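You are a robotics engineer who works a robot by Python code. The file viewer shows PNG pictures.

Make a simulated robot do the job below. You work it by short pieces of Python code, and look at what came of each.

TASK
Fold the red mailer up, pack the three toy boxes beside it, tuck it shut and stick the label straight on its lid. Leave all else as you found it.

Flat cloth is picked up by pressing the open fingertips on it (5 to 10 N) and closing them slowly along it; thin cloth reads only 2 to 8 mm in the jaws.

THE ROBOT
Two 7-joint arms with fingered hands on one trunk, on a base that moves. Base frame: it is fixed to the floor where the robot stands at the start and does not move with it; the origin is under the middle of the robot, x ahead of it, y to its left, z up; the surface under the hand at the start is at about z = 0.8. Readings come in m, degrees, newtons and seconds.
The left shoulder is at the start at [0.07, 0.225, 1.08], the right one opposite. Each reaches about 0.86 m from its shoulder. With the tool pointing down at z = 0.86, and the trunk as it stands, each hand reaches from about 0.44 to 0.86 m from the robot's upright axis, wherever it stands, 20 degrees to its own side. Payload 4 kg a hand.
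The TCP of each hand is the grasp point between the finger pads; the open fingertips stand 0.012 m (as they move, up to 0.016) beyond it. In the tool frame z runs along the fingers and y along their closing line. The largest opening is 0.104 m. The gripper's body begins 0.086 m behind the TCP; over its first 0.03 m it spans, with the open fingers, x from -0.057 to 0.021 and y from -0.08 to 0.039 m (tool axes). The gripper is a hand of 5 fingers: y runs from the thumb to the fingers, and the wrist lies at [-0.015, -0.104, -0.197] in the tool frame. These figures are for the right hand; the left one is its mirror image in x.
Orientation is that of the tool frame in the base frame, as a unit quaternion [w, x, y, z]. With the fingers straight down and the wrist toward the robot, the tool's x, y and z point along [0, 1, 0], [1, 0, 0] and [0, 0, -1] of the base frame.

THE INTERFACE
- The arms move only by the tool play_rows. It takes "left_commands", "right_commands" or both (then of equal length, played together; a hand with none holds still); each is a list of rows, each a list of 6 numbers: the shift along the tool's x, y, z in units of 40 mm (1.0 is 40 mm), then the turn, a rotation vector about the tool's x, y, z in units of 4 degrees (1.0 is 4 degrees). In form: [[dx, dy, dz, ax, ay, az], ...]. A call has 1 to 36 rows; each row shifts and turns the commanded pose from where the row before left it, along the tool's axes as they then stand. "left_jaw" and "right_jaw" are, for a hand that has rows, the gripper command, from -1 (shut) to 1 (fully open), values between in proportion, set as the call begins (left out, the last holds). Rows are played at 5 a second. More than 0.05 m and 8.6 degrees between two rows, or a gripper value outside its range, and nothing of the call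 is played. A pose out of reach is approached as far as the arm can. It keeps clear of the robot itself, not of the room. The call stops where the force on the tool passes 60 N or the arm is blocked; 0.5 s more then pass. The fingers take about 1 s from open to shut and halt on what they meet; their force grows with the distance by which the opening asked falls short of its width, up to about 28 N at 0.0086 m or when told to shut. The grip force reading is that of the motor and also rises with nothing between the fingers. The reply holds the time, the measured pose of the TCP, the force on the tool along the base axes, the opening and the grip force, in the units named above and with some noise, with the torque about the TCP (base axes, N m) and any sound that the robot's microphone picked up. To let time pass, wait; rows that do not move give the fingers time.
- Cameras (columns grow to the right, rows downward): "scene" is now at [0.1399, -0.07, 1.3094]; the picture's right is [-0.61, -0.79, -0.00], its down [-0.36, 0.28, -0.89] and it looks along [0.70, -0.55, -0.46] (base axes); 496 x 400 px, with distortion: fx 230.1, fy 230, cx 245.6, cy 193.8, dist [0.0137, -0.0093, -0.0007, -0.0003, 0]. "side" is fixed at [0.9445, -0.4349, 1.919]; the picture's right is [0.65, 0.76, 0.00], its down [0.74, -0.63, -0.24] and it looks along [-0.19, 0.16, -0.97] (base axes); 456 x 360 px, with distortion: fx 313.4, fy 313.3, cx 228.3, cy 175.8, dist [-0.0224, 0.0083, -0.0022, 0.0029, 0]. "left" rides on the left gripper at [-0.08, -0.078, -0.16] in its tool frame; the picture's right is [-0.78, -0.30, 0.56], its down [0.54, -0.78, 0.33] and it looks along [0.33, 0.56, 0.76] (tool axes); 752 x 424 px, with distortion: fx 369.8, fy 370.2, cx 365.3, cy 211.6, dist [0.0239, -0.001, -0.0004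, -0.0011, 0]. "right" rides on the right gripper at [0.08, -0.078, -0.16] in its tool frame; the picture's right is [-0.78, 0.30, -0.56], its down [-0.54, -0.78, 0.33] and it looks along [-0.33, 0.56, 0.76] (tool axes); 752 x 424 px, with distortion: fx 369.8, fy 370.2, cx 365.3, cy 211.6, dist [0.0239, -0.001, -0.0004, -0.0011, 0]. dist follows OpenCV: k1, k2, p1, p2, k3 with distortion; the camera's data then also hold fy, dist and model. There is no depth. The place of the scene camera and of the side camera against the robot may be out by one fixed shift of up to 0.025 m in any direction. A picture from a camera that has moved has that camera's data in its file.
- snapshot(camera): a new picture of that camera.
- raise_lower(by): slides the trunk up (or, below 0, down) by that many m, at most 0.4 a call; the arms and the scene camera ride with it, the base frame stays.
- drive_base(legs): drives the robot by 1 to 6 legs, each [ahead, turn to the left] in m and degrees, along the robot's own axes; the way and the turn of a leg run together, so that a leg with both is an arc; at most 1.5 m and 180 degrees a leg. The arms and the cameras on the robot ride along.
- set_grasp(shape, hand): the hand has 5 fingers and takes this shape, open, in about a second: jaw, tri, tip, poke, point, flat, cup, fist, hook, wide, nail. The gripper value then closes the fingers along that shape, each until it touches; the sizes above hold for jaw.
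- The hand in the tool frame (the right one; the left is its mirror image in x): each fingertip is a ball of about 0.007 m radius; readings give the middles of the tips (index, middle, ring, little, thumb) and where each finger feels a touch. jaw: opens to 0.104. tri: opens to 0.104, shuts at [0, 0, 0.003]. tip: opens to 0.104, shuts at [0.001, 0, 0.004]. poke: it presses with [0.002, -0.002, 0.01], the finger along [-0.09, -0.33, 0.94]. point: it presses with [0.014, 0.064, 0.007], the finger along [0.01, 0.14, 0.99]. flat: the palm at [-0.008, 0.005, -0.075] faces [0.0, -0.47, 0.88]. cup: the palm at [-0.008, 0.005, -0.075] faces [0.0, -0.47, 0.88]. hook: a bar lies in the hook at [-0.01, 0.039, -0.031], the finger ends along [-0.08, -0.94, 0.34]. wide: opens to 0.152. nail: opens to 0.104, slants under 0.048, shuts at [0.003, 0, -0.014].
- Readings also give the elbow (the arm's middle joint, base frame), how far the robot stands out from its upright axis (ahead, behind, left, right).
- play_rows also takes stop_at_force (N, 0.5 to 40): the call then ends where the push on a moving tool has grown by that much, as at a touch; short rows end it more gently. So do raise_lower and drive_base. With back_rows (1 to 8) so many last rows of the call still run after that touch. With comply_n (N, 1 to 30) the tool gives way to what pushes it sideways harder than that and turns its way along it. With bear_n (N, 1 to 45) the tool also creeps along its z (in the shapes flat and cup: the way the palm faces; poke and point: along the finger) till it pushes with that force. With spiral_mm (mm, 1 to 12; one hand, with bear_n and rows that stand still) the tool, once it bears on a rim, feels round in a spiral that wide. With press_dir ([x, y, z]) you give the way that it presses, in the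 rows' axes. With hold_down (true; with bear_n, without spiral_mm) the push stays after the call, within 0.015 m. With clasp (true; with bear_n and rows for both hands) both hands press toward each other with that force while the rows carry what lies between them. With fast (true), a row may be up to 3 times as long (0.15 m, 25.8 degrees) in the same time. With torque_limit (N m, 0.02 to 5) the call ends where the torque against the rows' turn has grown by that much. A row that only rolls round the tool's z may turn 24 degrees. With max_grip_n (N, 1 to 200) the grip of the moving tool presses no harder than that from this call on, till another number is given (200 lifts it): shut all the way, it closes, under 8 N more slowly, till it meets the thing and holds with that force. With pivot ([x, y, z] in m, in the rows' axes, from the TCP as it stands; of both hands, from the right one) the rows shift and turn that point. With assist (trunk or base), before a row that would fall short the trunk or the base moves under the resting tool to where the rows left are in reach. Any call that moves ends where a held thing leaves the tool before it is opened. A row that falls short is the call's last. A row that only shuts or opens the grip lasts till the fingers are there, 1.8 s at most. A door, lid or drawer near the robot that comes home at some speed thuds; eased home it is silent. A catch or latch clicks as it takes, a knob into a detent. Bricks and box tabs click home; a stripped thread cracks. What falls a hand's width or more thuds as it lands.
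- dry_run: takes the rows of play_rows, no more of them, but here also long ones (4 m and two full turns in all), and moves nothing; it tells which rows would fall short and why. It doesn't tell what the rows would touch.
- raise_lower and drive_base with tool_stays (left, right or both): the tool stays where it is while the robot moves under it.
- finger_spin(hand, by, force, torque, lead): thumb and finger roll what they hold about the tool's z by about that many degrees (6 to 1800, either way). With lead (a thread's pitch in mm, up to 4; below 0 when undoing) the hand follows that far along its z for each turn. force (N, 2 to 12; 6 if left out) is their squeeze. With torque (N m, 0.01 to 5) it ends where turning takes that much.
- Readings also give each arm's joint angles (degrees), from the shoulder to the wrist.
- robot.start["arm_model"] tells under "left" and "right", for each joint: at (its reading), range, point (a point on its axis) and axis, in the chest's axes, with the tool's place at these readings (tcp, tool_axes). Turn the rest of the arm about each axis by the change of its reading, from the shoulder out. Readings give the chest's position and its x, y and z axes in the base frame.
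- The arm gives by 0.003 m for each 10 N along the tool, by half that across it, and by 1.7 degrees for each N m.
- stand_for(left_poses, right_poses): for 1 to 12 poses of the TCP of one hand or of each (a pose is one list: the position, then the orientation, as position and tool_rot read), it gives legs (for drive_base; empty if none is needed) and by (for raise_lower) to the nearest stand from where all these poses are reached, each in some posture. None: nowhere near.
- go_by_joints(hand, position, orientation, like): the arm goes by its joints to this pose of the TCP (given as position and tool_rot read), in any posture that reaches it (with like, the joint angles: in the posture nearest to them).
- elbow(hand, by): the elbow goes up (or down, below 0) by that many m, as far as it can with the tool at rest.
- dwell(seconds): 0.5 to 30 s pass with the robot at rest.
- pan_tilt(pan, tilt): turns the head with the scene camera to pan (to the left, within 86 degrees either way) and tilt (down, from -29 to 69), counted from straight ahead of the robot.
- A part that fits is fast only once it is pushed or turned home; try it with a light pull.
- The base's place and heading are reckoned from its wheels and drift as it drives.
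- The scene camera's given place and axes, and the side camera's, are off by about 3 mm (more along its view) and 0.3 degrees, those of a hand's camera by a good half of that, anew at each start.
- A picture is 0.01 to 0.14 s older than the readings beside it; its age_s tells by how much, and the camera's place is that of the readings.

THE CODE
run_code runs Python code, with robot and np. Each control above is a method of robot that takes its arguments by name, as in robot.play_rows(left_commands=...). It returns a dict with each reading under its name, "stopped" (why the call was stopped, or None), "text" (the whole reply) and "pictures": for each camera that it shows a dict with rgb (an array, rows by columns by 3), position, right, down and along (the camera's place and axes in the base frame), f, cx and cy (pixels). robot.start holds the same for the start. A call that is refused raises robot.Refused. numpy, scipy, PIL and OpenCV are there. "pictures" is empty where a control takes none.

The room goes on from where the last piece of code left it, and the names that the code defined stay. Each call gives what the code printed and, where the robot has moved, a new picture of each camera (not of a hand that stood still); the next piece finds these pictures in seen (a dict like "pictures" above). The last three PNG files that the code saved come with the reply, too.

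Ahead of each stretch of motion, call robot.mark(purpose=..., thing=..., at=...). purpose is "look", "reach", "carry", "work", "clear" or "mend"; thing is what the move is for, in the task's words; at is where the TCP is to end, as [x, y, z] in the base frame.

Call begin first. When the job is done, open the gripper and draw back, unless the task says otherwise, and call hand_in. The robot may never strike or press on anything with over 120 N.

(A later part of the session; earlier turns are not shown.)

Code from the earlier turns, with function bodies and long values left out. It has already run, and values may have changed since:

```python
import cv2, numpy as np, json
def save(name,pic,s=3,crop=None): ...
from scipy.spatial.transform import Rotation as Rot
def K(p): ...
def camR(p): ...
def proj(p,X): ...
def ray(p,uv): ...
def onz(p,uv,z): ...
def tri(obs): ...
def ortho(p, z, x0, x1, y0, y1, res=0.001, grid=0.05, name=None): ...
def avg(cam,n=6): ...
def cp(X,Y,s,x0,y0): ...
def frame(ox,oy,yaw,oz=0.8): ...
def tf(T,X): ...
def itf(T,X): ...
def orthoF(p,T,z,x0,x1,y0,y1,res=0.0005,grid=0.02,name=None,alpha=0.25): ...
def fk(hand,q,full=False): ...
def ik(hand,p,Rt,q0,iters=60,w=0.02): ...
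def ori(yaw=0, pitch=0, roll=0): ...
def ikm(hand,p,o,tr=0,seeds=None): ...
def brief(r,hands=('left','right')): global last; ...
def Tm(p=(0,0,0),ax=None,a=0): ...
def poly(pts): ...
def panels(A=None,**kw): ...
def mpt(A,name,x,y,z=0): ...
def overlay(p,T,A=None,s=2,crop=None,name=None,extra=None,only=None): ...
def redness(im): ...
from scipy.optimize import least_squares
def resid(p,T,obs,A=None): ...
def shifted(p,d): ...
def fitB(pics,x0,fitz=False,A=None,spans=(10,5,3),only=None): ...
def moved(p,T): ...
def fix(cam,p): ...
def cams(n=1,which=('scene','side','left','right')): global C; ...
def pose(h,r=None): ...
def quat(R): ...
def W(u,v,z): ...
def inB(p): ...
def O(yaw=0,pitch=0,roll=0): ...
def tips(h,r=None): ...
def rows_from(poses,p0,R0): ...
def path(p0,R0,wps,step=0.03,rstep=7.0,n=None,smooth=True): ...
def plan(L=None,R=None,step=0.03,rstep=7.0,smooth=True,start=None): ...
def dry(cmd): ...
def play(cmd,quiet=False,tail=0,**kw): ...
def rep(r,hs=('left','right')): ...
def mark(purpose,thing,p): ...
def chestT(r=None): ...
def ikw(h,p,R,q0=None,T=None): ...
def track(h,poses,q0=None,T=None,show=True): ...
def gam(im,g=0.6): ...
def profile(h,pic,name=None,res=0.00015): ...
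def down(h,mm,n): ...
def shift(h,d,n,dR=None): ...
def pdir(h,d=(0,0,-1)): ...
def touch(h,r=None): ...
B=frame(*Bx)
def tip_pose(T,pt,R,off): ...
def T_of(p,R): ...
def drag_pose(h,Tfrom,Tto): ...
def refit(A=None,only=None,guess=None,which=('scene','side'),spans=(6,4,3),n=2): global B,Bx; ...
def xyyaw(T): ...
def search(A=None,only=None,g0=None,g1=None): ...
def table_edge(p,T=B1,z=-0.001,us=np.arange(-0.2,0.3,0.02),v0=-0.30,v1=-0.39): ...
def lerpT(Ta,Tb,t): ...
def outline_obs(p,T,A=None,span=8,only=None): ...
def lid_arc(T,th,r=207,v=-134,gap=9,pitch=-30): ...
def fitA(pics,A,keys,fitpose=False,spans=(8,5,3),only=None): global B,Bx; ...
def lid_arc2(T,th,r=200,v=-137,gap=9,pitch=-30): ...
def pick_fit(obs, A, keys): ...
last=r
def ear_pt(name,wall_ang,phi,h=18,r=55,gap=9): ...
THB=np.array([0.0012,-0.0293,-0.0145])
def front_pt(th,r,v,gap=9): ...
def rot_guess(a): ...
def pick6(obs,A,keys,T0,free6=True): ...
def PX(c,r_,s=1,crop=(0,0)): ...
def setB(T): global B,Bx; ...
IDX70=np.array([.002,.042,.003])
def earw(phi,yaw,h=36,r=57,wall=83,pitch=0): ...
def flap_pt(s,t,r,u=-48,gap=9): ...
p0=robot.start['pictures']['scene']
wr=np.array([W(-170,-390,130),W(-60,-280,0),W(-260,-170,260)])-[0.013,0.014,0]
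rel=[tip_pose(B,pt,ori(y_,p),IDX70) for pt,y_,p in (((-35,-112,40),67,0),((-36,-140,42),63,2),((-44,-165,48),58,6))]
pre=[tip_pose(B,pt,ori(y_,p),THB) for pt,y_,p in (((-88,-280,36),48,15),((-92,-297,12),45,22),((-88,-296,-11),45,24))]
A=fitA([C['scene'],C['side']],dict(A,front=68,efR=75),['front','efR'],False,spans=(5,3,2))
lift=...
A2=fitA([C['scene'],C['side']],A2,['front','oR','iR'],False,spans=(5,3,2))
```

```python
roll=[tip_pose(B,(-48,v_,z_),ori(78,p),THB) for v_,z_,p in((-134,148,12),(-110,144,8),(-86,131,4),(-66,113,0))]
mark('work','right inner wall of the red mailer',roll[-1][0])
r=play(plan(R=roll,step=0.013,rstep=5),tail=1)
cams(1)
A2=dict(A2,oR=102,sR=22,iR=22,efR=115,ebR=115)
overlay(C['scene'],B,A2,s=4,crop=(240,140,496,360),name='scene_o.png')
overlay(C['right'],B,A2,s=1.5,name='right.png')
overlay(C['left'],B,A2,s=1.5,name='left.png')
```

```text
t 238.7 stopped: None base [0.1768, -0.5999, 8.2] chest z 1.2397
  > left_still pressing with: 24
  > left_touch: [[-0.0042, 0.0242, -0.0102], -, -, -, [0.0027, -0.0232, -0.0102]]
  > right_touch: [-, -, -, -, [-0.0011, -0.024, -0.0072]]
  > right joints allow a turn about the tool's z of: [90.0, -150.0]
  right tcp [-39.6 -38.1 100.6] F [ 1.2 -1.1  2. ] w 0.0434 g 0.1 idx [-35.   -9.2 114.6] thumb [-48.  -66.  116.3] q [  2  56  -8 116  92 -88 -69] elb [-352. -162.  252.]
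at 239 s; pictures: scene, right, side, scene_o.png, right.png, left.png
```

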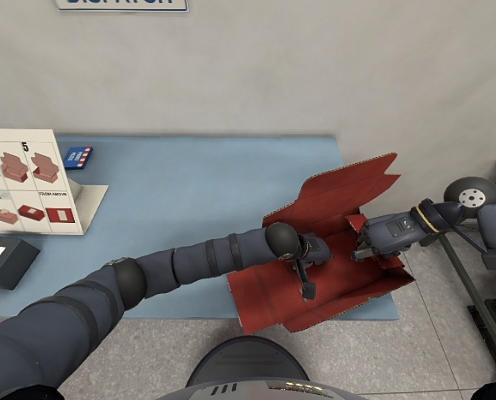

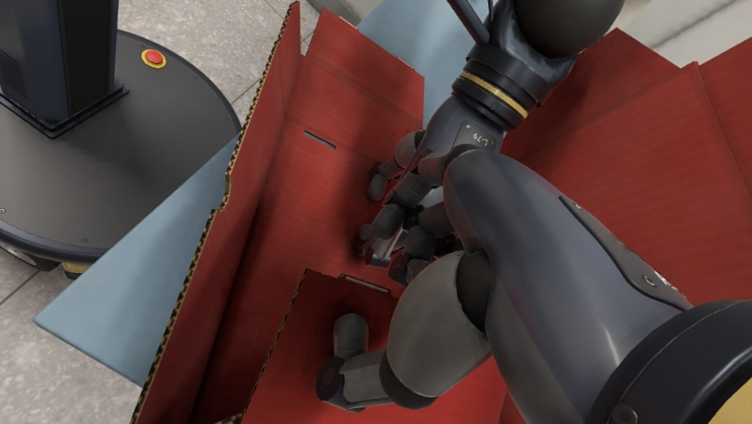

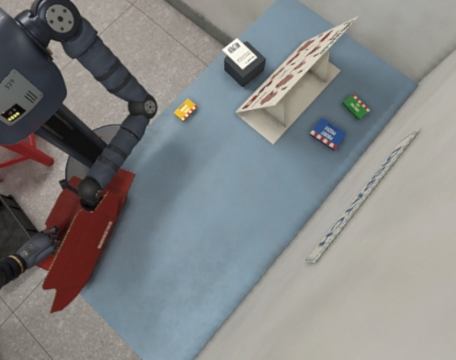

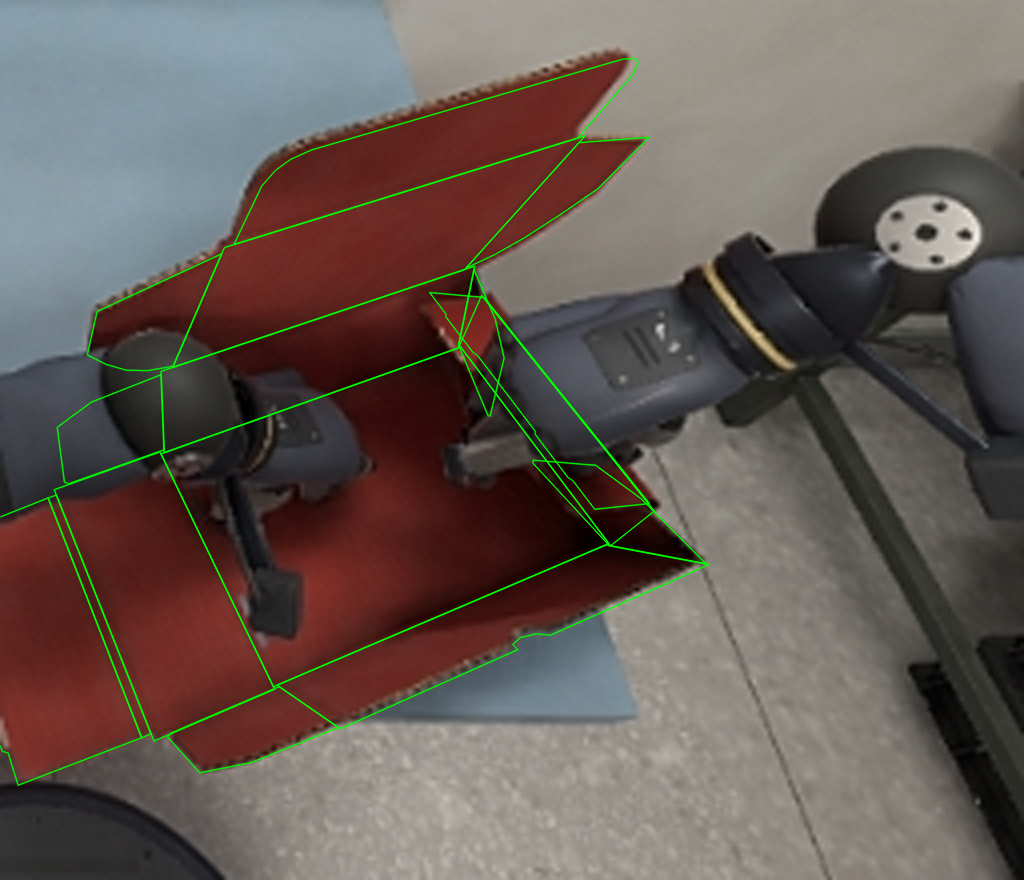

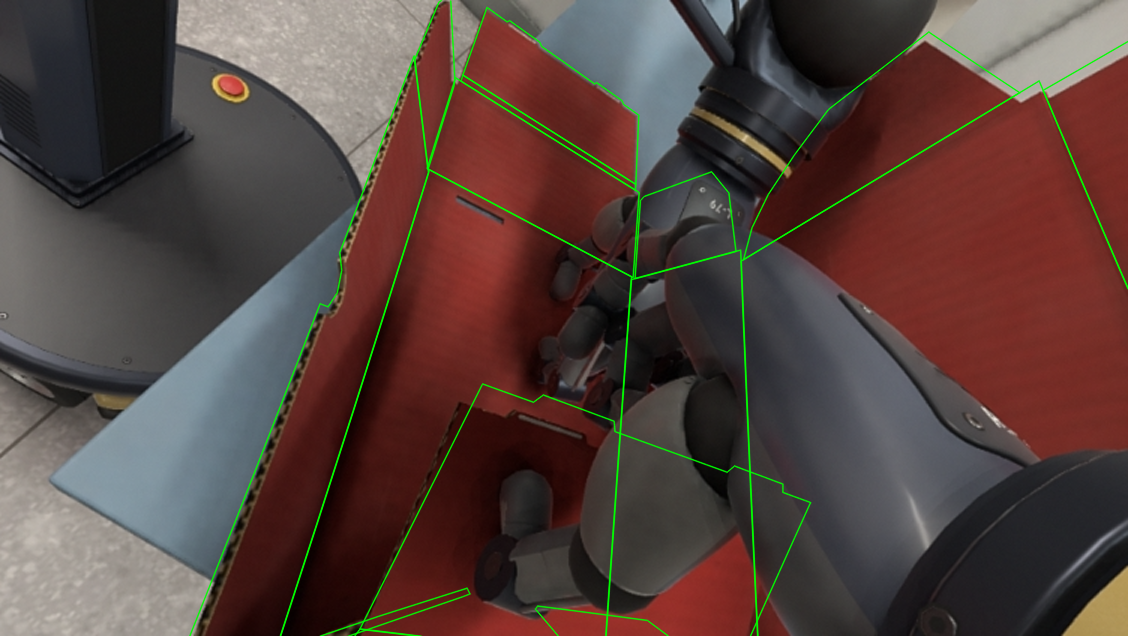

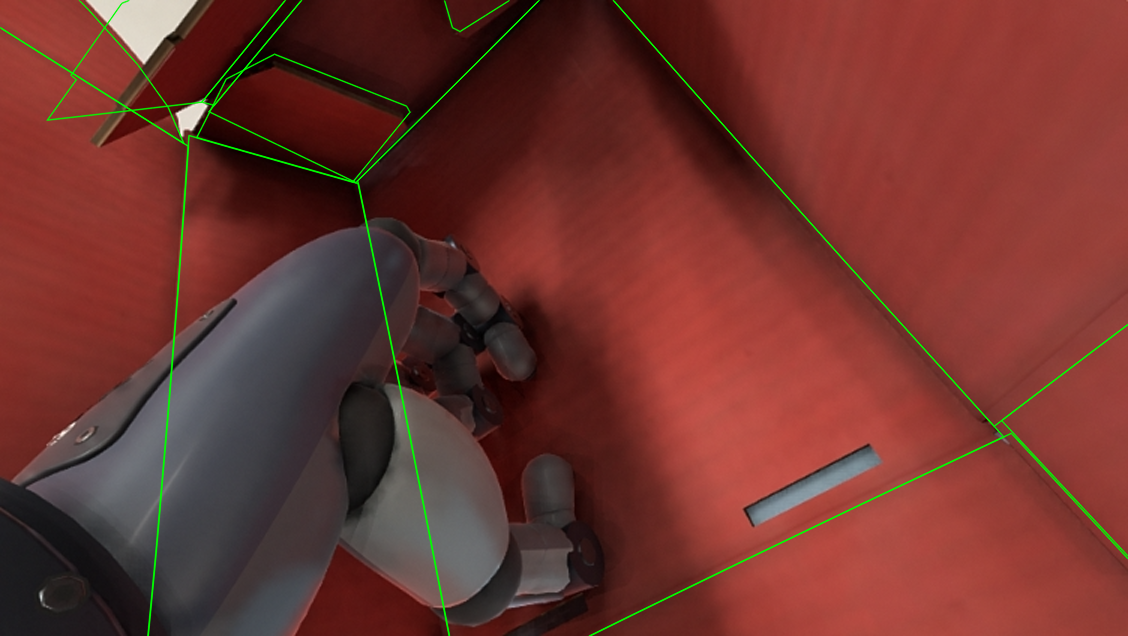

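```python
L_,R_,S_=C['left'],C['right'],C['scene']; cr=(240,140)
obs=[(L_,'iR',74,-76,PX(96,143,1.5)),(R_,'iR',-74,-76,PX(460,405,1.5)),(S_,'iR',74,-76,PX(420,303,4,cr)),(S_,'oR',-80.5,-80,PX(657,511,4,cr)),(L_,'oR',80.5,-80,PX(207,103,1.5))]
A2=pick_fit(obs,dict(A2,sR=28),['oR','iR'])
def side_pts(A,s='R'):
    pn=panels(A); sg=1 if s=='L' else -1
    return {k:(tf(pn[n+s][0],np.array([0,y*sg,0])/1000)*1000).round(1)[1:] for k,n,y in(('top','o',80),('spine','s',6),('tip','i',76))}
print(side_pts(A2))
```

```text
{'oR': 95.3, 'iR': 34.3} [ 1.4 -1.9  1.  -3.4  1.3 -0.3  2.7 -1.6 -1.  -3.6]
{'top': array([-118.1,   80.7]), 'spine': array([-114.8,   85.7]), 'tip': array([-44.6, 114.6])}
at 239 s; pictures: none, as the robot has not moved
```

```python
roll=[tip_pose(B,(-46,v_,z_),ori(78,p),THB) for v_,z_,p in((-59,92,-3),(-63,72,-6),(-73,58,-8))]
mark('work','right inner wall of the red mailer',roll[-1][0])
r=play(plan(R=roll,step=0.011,rstep=5),tail=2)
cams(1)
A2=dict(A2,oR=88,sR=65,iR=65,efR=95,ebR=95)
A2=fitA([C['scene'],C['side']],A2,['front'],False,spans=(6,4,2))
overlay(C['scene'],B,A2,s=4,crop=(240,140,496,360),name='scene_o.png')
overlay(C['right'],B,A2,s=1.5,name='right.png')
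overlay(C['left'],B,A2,s=1.5,name='left.png')
```

```text
t 240.3 stopped: stopped in row 6 (right hand): the force on the tool passed its limit at 64 N (the readings are from after the stop); the commanded pose is now the measured one base [0.1769, -0.5999, 8.3] chest z 1.2373
  > left_touch: [[-0.0058, 0.0186, -0.0072], -, -, -, [0.0009, -0.0251, -0.0087]]
  > right_touch: [-, -, -, -, [-0.0018, -0.0251, -0.0064]]
  > right joints allow a turn about the tool's z of: [160.0, -180.0]
  > stops so far: 1, the hardest at 64 N
  > stopped in row 6 (right hand): the force on the tool passed its limit at 64 N (the readings are from after the stop); the commanded pose is now the measured one
  right tcp [-35.9 -37.7  76.5] F [-0.6  3.5 12. ] w 0.0435 g 0.0 idx [-30.8  -7.   85.7] thumb [-44.5 -63.5  94.5] q [  4  55 -14 120  81 -87 -64] elb [-345. -162.  250.]
{'front': 68.2} n {'front': 16, 'efL': 8, 'oL': 1, 'back': 2, 'iL': 8, 'efR': 1, 'ebR': 3, 'oR': 2} sd 0.17 pose [-131.9 -213.1] 20.64
at 240 s; hardest force stop 64 N; pictures: scene, right, left, side, scene_o.png, right.png, left.png
```

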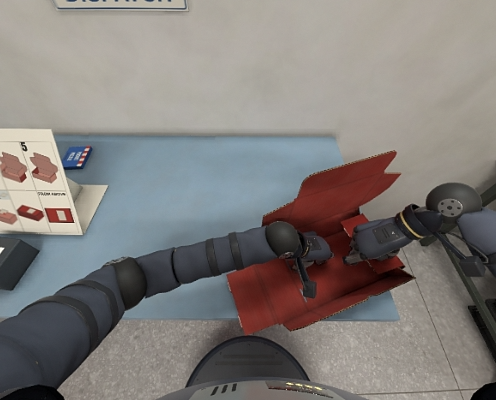

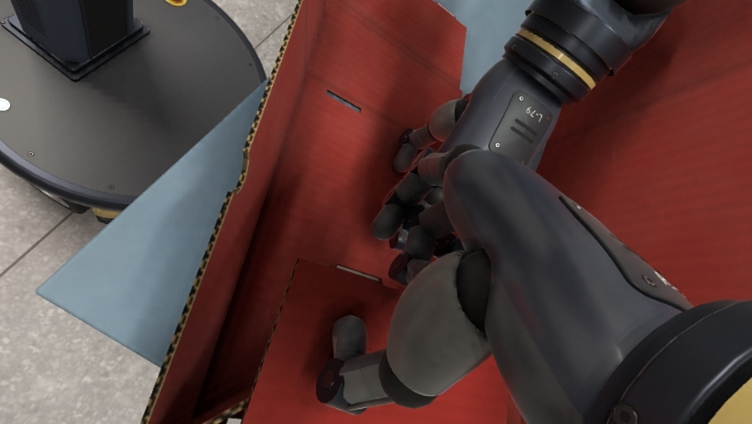

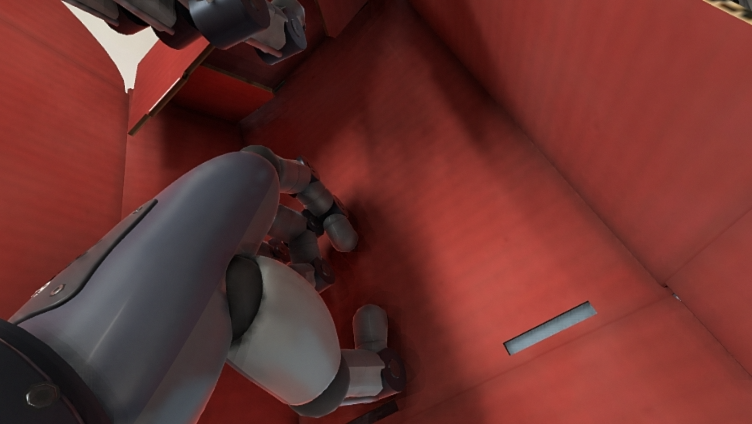

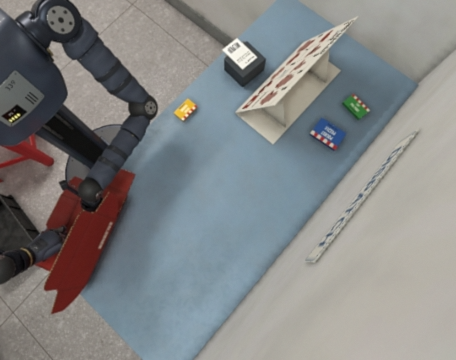

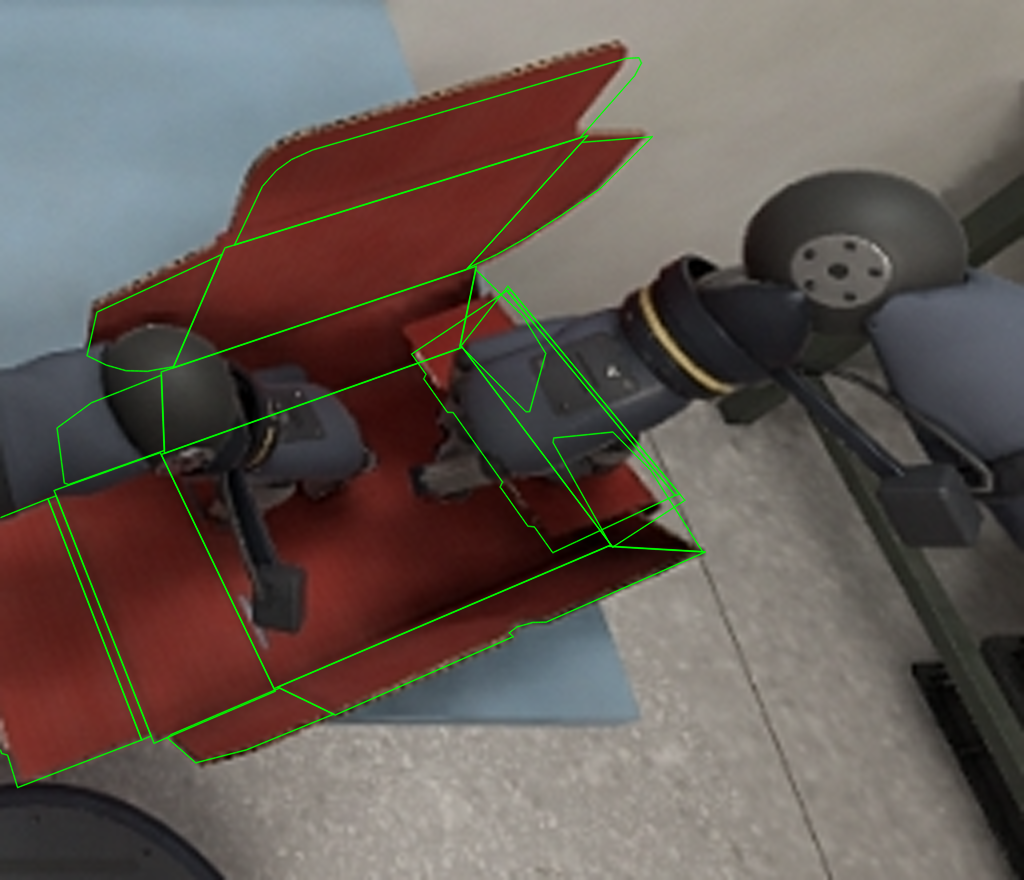

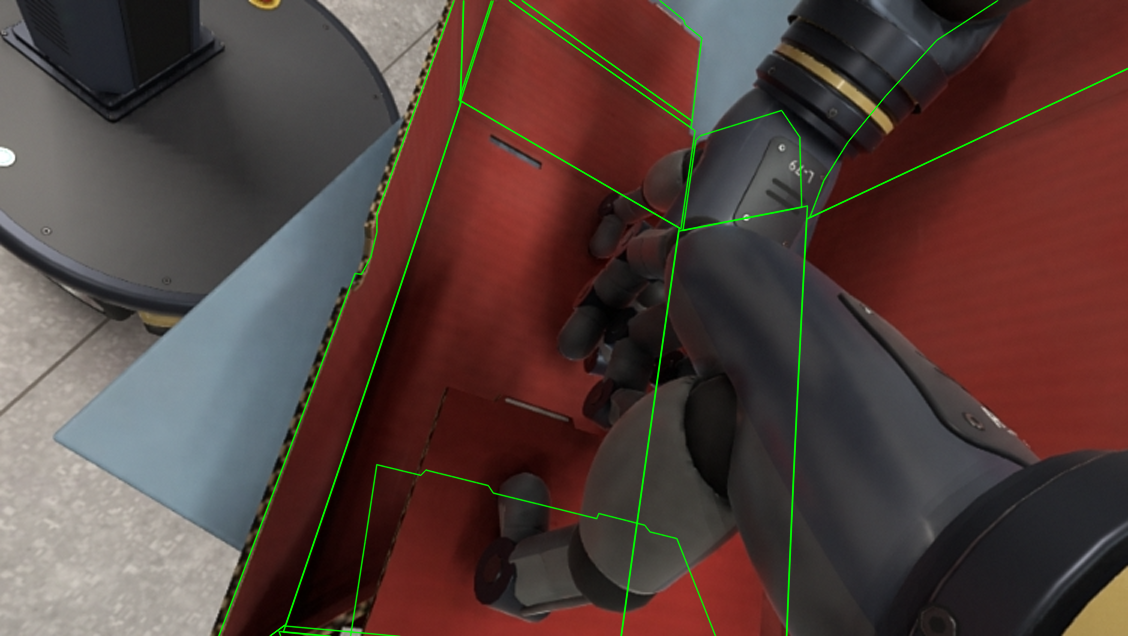

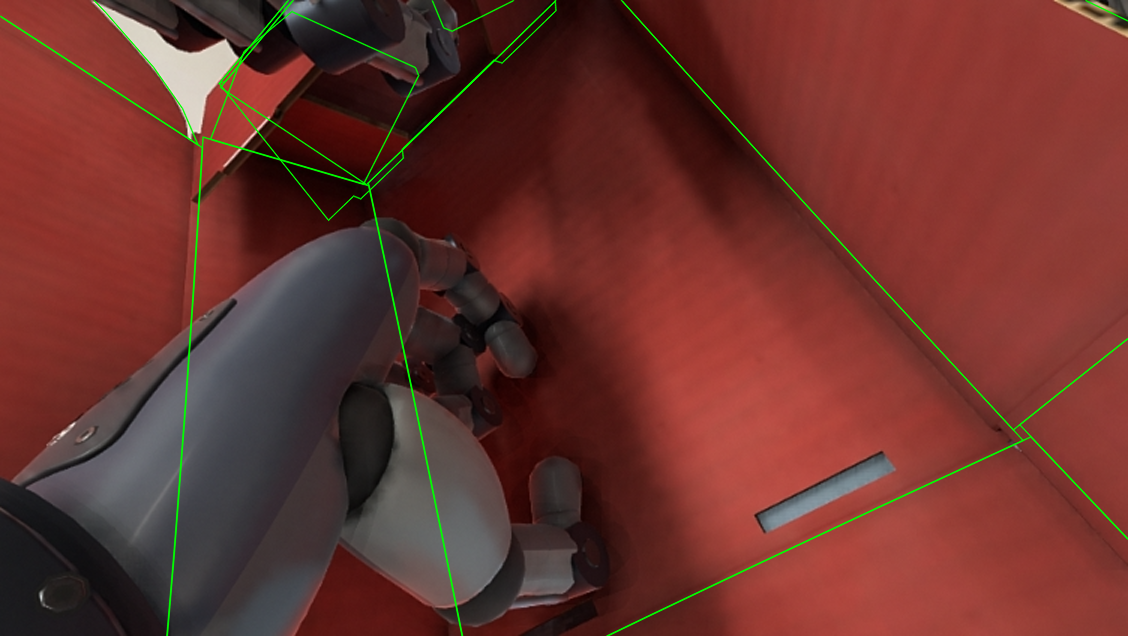

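```python
cams(4)
rep(last)
L_,R_,S_=C['left'],C['right'],C['scene']
save('l.png',gam(L_['rgb'],0.55) if 'gam' in globals() else L_,s=4,crop=(60,0,380,180))
save('r.png',gam(R_['rgb'],0.55),s=3,crop=(100,200,500,424))
save('s.png',gam(S_['rgb'],0.6),s=8,crop=(320,190,440,310))
```

```text
t 240.3 stopped: stopped in row 6 (right hand): the force on the tool passed its limit at 64 N (the readings are from after the stop); the commanded pose is now the measured one base [0.1769, -0.5999, 8.3] chest z 1.2373
  > left_touch: [[-0.0058, 0.0186, -0.0072], -, -, -, [0.0009, -0.0251, -0.0087]]
  > right_touch: [-, -, -, -, [-0.0018, -0.0251, -0.0064]]
  > right joints allow a turn about the tool's z of: [160.0, -180.0]
  > stops so far: 1, the hardest at 64 N
  > stopped in row 6 (right hand): the force on the tool passed its limit at 64 N (the readings are from after the stop); the commanded pose is now the measured one
  left tcp [22.4 60.  -5.6] F [-0.7 -0.2  5.7] w 0.0321 g 1.9 idx [20.  37.5  9.8] thumb [20.9 83.7  9.9] q [ 37   7 -76  94  33 -59   6] elb [ 67. 475. 174.]
  right tcp [-35.9 -37.7  76.5] F [-0.6  3.5 12. ] w 0.0435 g 0.0 idx [-30.8  -7.   85.7] thumb [-44.5 -63.5  94.5] q [  4  55 -14 120  81 -87 -64] elb [-345. -162.  250.]
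at 240 s; pictures: l.png, r.png, s.png
```

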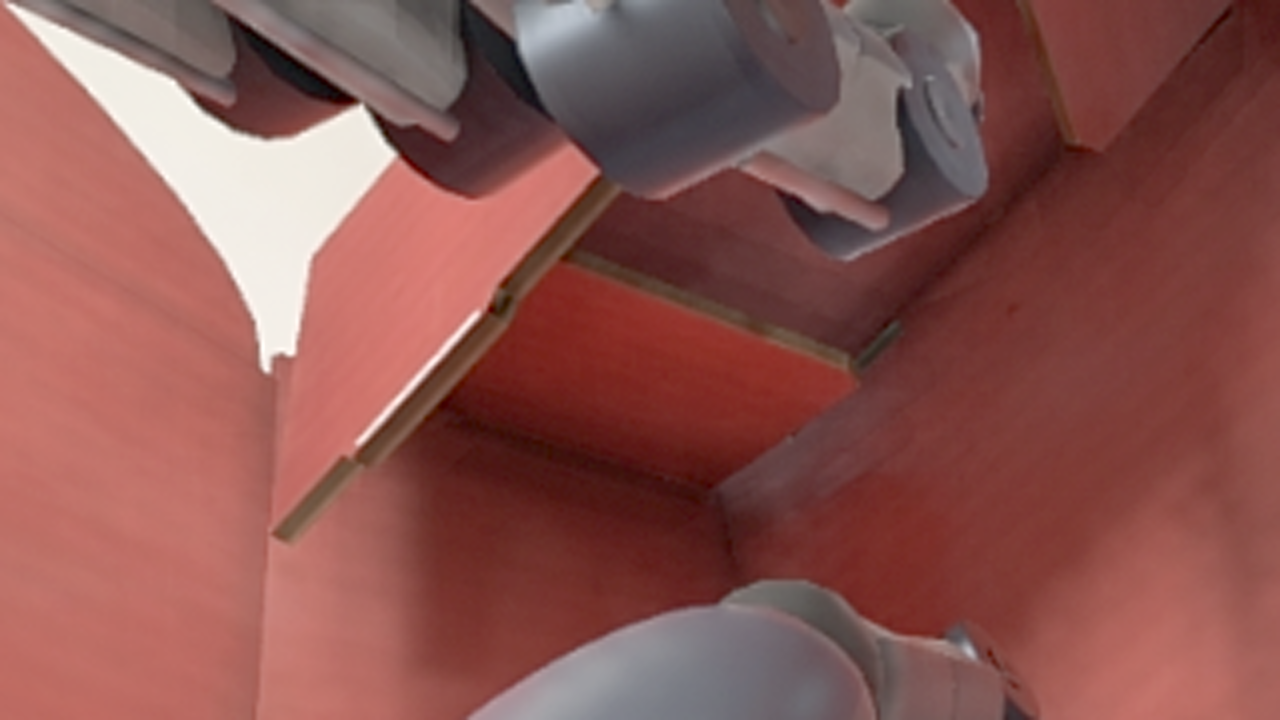

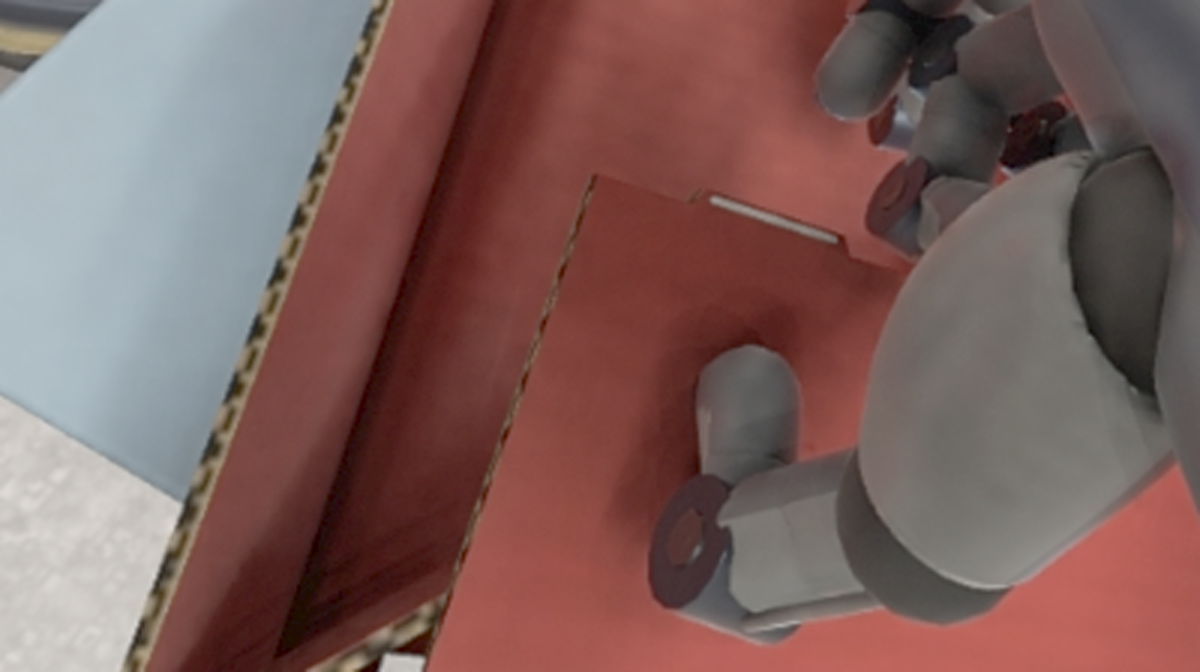

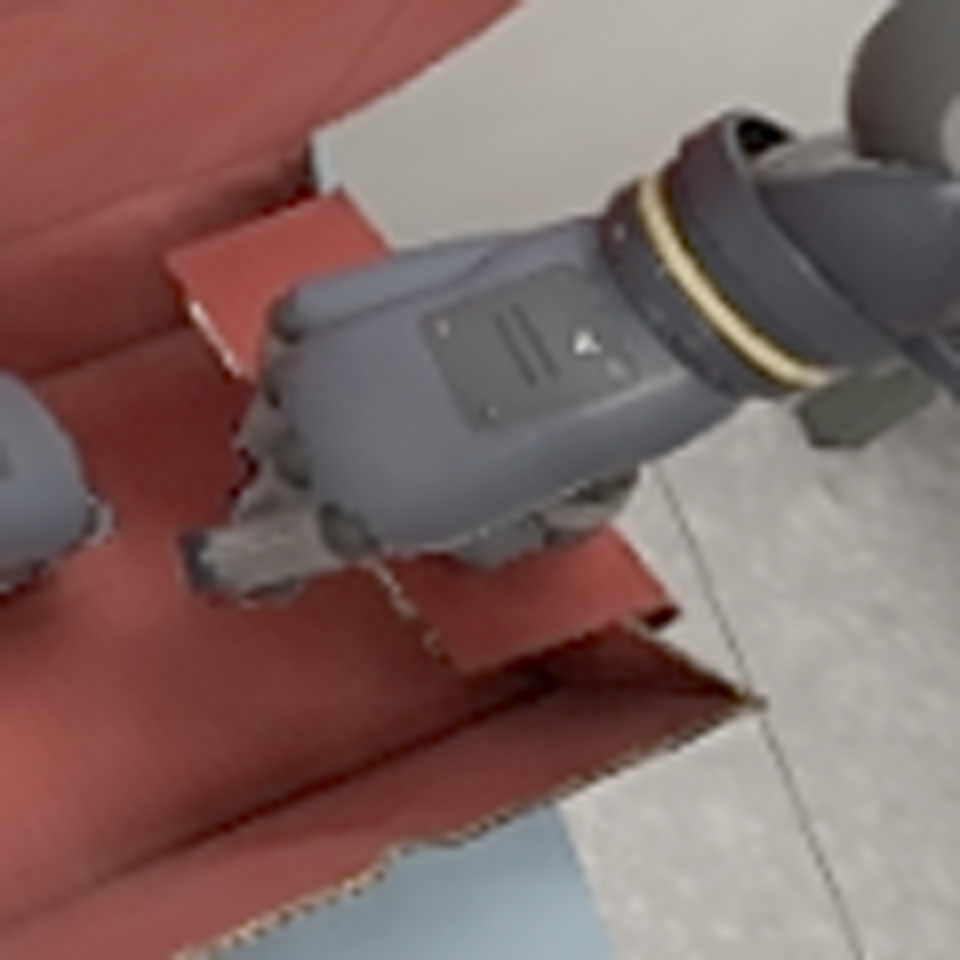

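```python
def rotcam(p,rv):
    Rm=Rot.from_rotvec(np.radians(rv)).as_matrix(); q=dict(p)
    for k in('right','down','along'): q[k]=Rm@np.array(p[k])
    return q
def pickC(obs,A,keys,pics,prior=0.02,camw=1.5,T=None):
    # obs: (camname,panel,x,y,uv); hand cameras get a small turn
    T=B if T is None else T
    hc=[c for c in('left','right') if any(o[0]==c for o in obs)]; y0=np.array([A.get(k,0) for k in keys]+[0]*3*len(hc),float)
    def mk(y):
        a=dict(A);a.update(zip(keys,y)); P=dict(pics)
        for i,c in enumerate(hc): P[c]=rotcam(pics[c],y[len(keys)+3*i:len(keys)+3*i+3])
        return a,P
    def f(y):
        a,P=mk(y); pn=panels(a)
        return np.concatenate([proj(P[c],tf(T@pn[k][0],np.array([x,yy,0])/1000))[0]-uv for c,k,x,yy,uv in obs]+[(y-y0)[:len(keys)]*prior,y[len(keys):]*camw])
    s=least_squares(f,y0,loss='soft_l1',f_scale=2); a,P=mk(s.x); a={k:round(float(v),1) for k,v in a.items()}
    print({k:a[k] for k in keys},'cam',s.x[len(keys):].round(2),'res',s.fun[:2*len(obs)].round(1)); return a,P
cl=(60,0);crr=(100,200);cs=(320,190)
obs=[('left','ebR',6,-75,PX(855,375,4,cl)),('left','efR',-6,-75,PX(1078,148,4,cl)),('left','iR',74,-76,PX(283,538,4,cl)),('left','iR',76.5,0,PX(313,260,4,cl)),('left','back',78.5,-123,PX(283,362,4,cl)),('left','base',78,-123,PX(718,497,4,cl)),
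('left','base',-79,124,PX(1006,435,1.5)),('left','base',-57,120.5,PX(889,461,1.5)),('left','base',-26,120.5,PX(760,523,1.5)),
('right','iR',-74,-76,PX(594,178,3,crr)),('right','base',-79,-123,PX(277,657,3,crr)),('right','base',-57,120.5,PX(492,138,1.5)),('right','base',-26,120.5,PX(540,164,1.5)),
('scene','iR',74,-76,PX(167,262,8,cs)),('scene','iR',-74,-76,PX(462,672,8,cs)),('scene','oR',-80.5,-80,PX(678,610,8,cs)),('scene','oR',80.5,-80,PX(343,190,8,cs)),('scene','front',-77.5,-123,PX(762,703,8,cs)),('scene','back',78.5,-123,PX(313,135,8,cs))]
A2,P=pickC(obs,dict(A2,oR=95,sR=42,iR=42,efR=112,ebR=112,back=75),['oR','sR','iR','efR','ebR','front','back'],C)
print(side_pts(A2))
pn=panels(A2)
for k in('efR','ebR'): print(k,(tf(pn[k][0],pn[k][1])*1000).round(1).tolist())
overlay(P['left'],B,A2,s=4,crop=(60,0,380,180),name='l.png')
overlay(P['scene'],B,A2,s=8,crop=(320,190,440,310),name='s.png')
```

```text
{'oR': 95.0, 'sR': 60.4, 'iR': 21.7, 'efR': 130.3, 'ebR': 126.4, 'front': 67.1, 'back': 72.1} cam [ 0.2   0.69 -0.54  0.52  0.62 -0.23] res [-0.  -0.  -0.1  0.5  0.4 -0.2  0.1 -0.8 -3.4 -0.5  0.6 -0.7 -1.9 -2.8
  1.6  2.9  7.2  1.8  0.4 -1.  -0.9  3.9  0.6 -1.2  0.5 -0.7 -0.1 -0.8
  1.   0.8  3.1  0.2  1.1 -1.2  1.4  0.7  0.3 -0.1]
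{'top': array([-118.5,   80.7]), 'spine': array([-113.1,   83.2]), 'tip': array([-37.2,  87. ])}
efR [[-80.2, -123.0, 3.8], [-108.4, -123.0, 70.5], [-71.9, -90.7, 82.2], [-49.7, -74.5, 78.5], [-28.6, -74.5, 28.8], [-29.6, -76.4, 25.1]]
ebR [[79.9, -123.0, 3.9], [102.2, -123.0, 72.8], [62.8, -93.3, 81.9], [40.0, -78.5, 76.6], [23.4, -78.5, 25.3], [24.8, -80.3, 21.7]]
at 240 s; pictures: l.png, s.png
```

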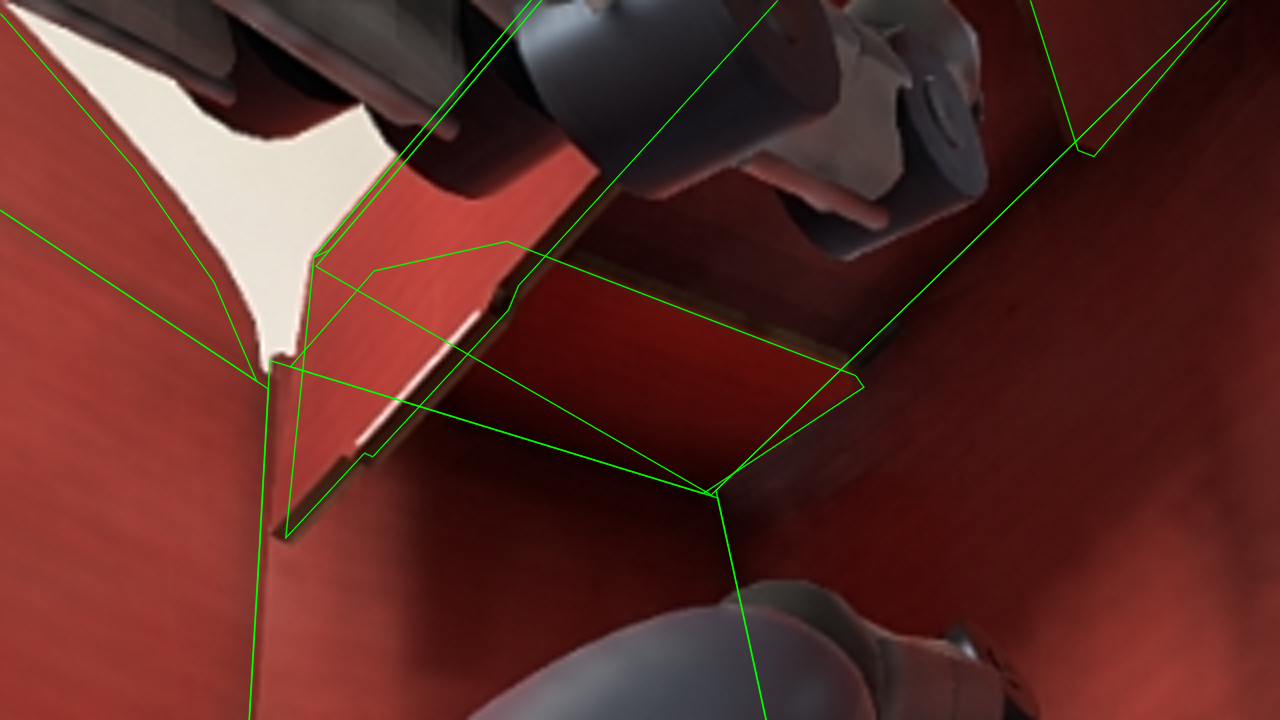

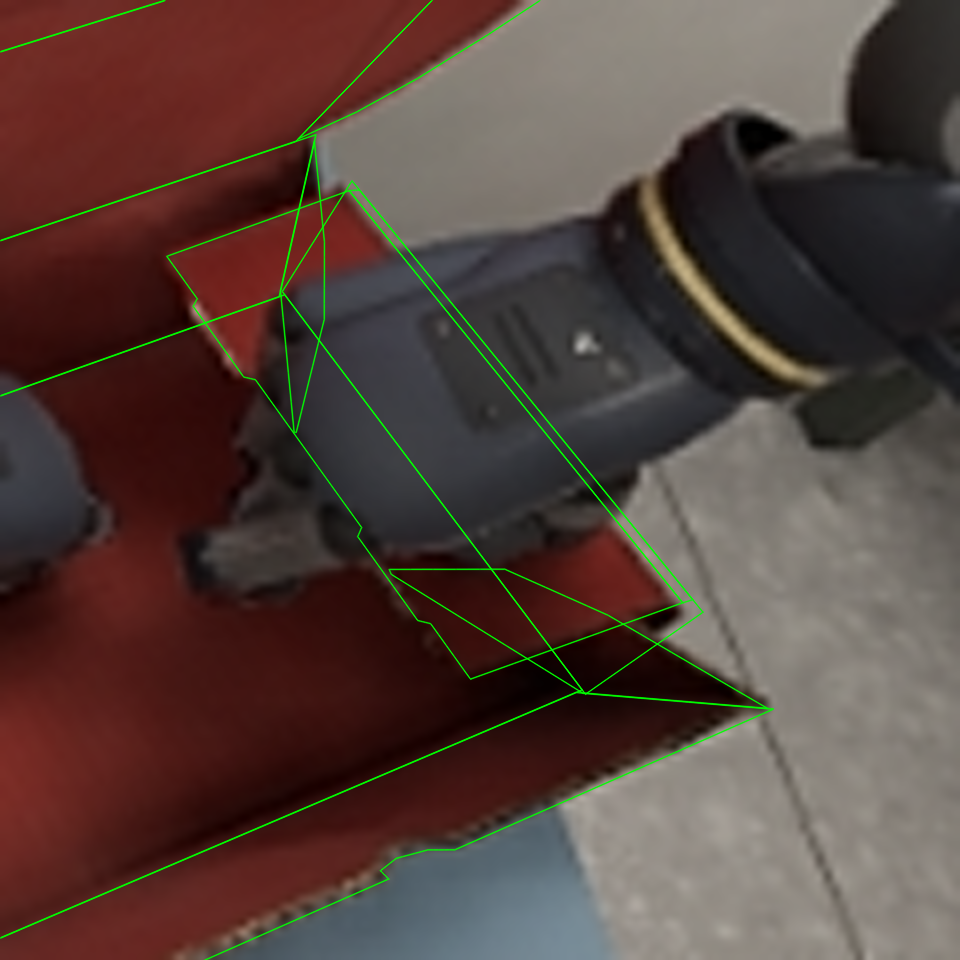

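```python
def rot_about(h,pt,axis,deg,n,p0=None):
    p,R=p0 or pose(h); c=W(*pt); ax=B[:3,:3]@np.array(axis,float); out=[]
    for i in range(n):
        Rm=Rot.from_rotvec(ax*np.radians(deg)*(i+1)/n).as_matrix(); out.append((c+Rm@(p-c),Rm@R))
    return out
Lw=rot_about('left',(20.5,60,9),(0,1,0),-14,4)
T1=[tip_pose(B,pt,ori(y_,p),THB) for pt,y_,p in (((-45,-64,104),76,-2),((-47,-66,115),68,10),((-55,-67,116),40,17),((-64,-67,116),12,16),((-68,-67,118.5),0,0))]
track('left',Lw[-1:]); track('right',T1)
mark('mend','base of the red mailer (hold it, wrist off the lid)',Lw[-1][0])
p,R=pose('left')
r=play({'left_commands':rows_from(Lw,p,R)},tail=1,bear_n=16,hold_down=True)
```

```text
[26. 60. -5.] [ 35   5 -80  97  15 -63  10] 0.0 0.0 elb [ 54. 470. 166.]
[-37. -36.  88.] [  6  65 -19 118  94 -76 -67] 0.0 0.0 elb [-352. -187.  292.]
[-34. -37. 106.] [ -6  67  -8 115 108 -68 -72] 0.0 0.0 elb [-381. -185.  306.]
[-30. -47. 111.] [-30  54  18 123  97 -56 -56] 0.0 0.0 elb [-449. -125.  264.]
[-32. -62. 110.] [-34  36  25 134  66 -55 -27] 0.0 0.0 elb [-477.  -38.  209.]
[-39. -68. 104.] [-26  43  16 138  47 -72   3] 0.0 0.0 elb [-442.  -84.  215.]
t 241.8 stopped: None base [0.1768, -0.5999, 8.2] chest z 1.2396
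  > left_still pressing with: 16
  > left_touch: [[-0.0057, 0.0168, -0.0089], -, -, -, [-0.0067, -0.0259, -0.009]]
  > right_touch: [-, -, -, -, [-0.0021, -0.0246, -0.0064]]
  > left joints allow a turn about the tool's z of: [100.0, -50.0]
  > stops so far: 1, the hardest at 64 N
  left tcp [23.6 58.9 -5.9] F [-2.   3.3 17.7] w 0.033 g 0.3 idx [17.6 36.9  9.6] thumb [18.8 83.6  8.8] q [ 35   5 -81  97  15 -63  10] elb [ 54. 469. 172.]
at 242 s; pictures: scene, left, side
```

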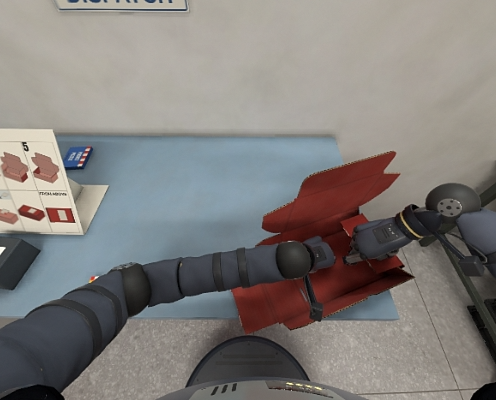

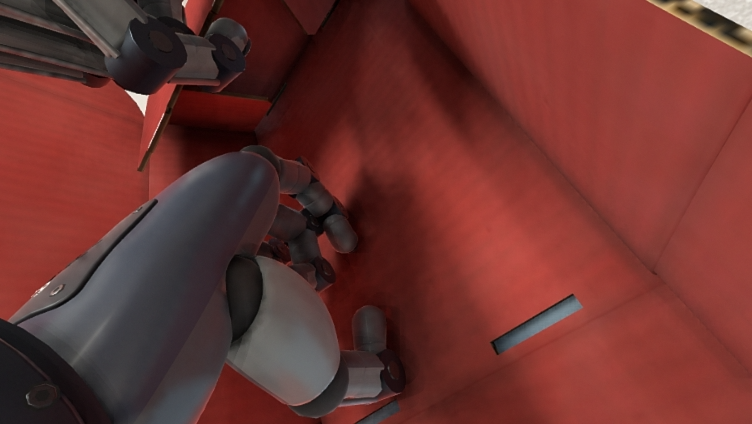

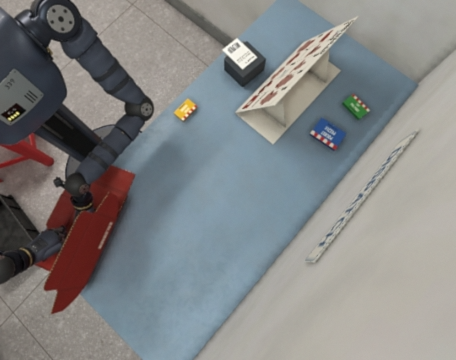

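```python
mark('mend','right inner wall of the red mailer (keep it down, thumb toward the front wall)',T1[-1][0])
r=play(plan(R=T1,step=0.015,rstep=6),tail=1)
cams(2)
A2=dict(A2,oR=93,sR=45,iR=20,efR=115,ebR=112,front=65,back=75)
A2=fitA([C['scene'],C['side']],A2,['front','back','lid'],False,spans=(6,4,2))
overlay(C['scene'],B,A2,s=4,crop=(240,140,496,360),name='scene_o.png')
overlay(C['right'],B,A2,s=1.5,name='right.png')
overlay(C['left'],B,A2,s=1.5,name='left.png')
```

```text
t 245.7 stopped: None base [0.1768, -0.5999, 8.2] chest z 1.2394
  > left_still pressing with: 16
  > left_touch: [[-0.006, 0.0168, -0.0097], -, -, -, [-0.0076, -0.026, -0.0092]]
  > right_touch: [[0.0054, 0.0261, -0.0055], -, -, -, -]
  > right joints allow a turn about the tool's z of: [100.0, -220.0]
  > stops so far: 1, the hardest at 64 N
  right tcp [-40.4 -71.4 102.8] F [0.8 0.2 1.2] w 0.0445 g 0.0 idx [-11.  -70.2 116.6] thumb [-70.7 -70.3 117.5] q [-25  39  17 136  47 -74  -1] elb [-438.  -68.  204.]
{'front': 64.9, 'back': 71.6, 'lid': 35.3} n {'front': 16, 'lid': 12, 'tuck': 2, 'efL': 7, 'ebL': 4, 'iL': 12, 'back': 2, 'ebR': 3} sd 0.25 pose [-131.9 -213.1] 20.64
at 246 s; pictures: scene, right, side, scene_o.png, right.png, left.png
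```

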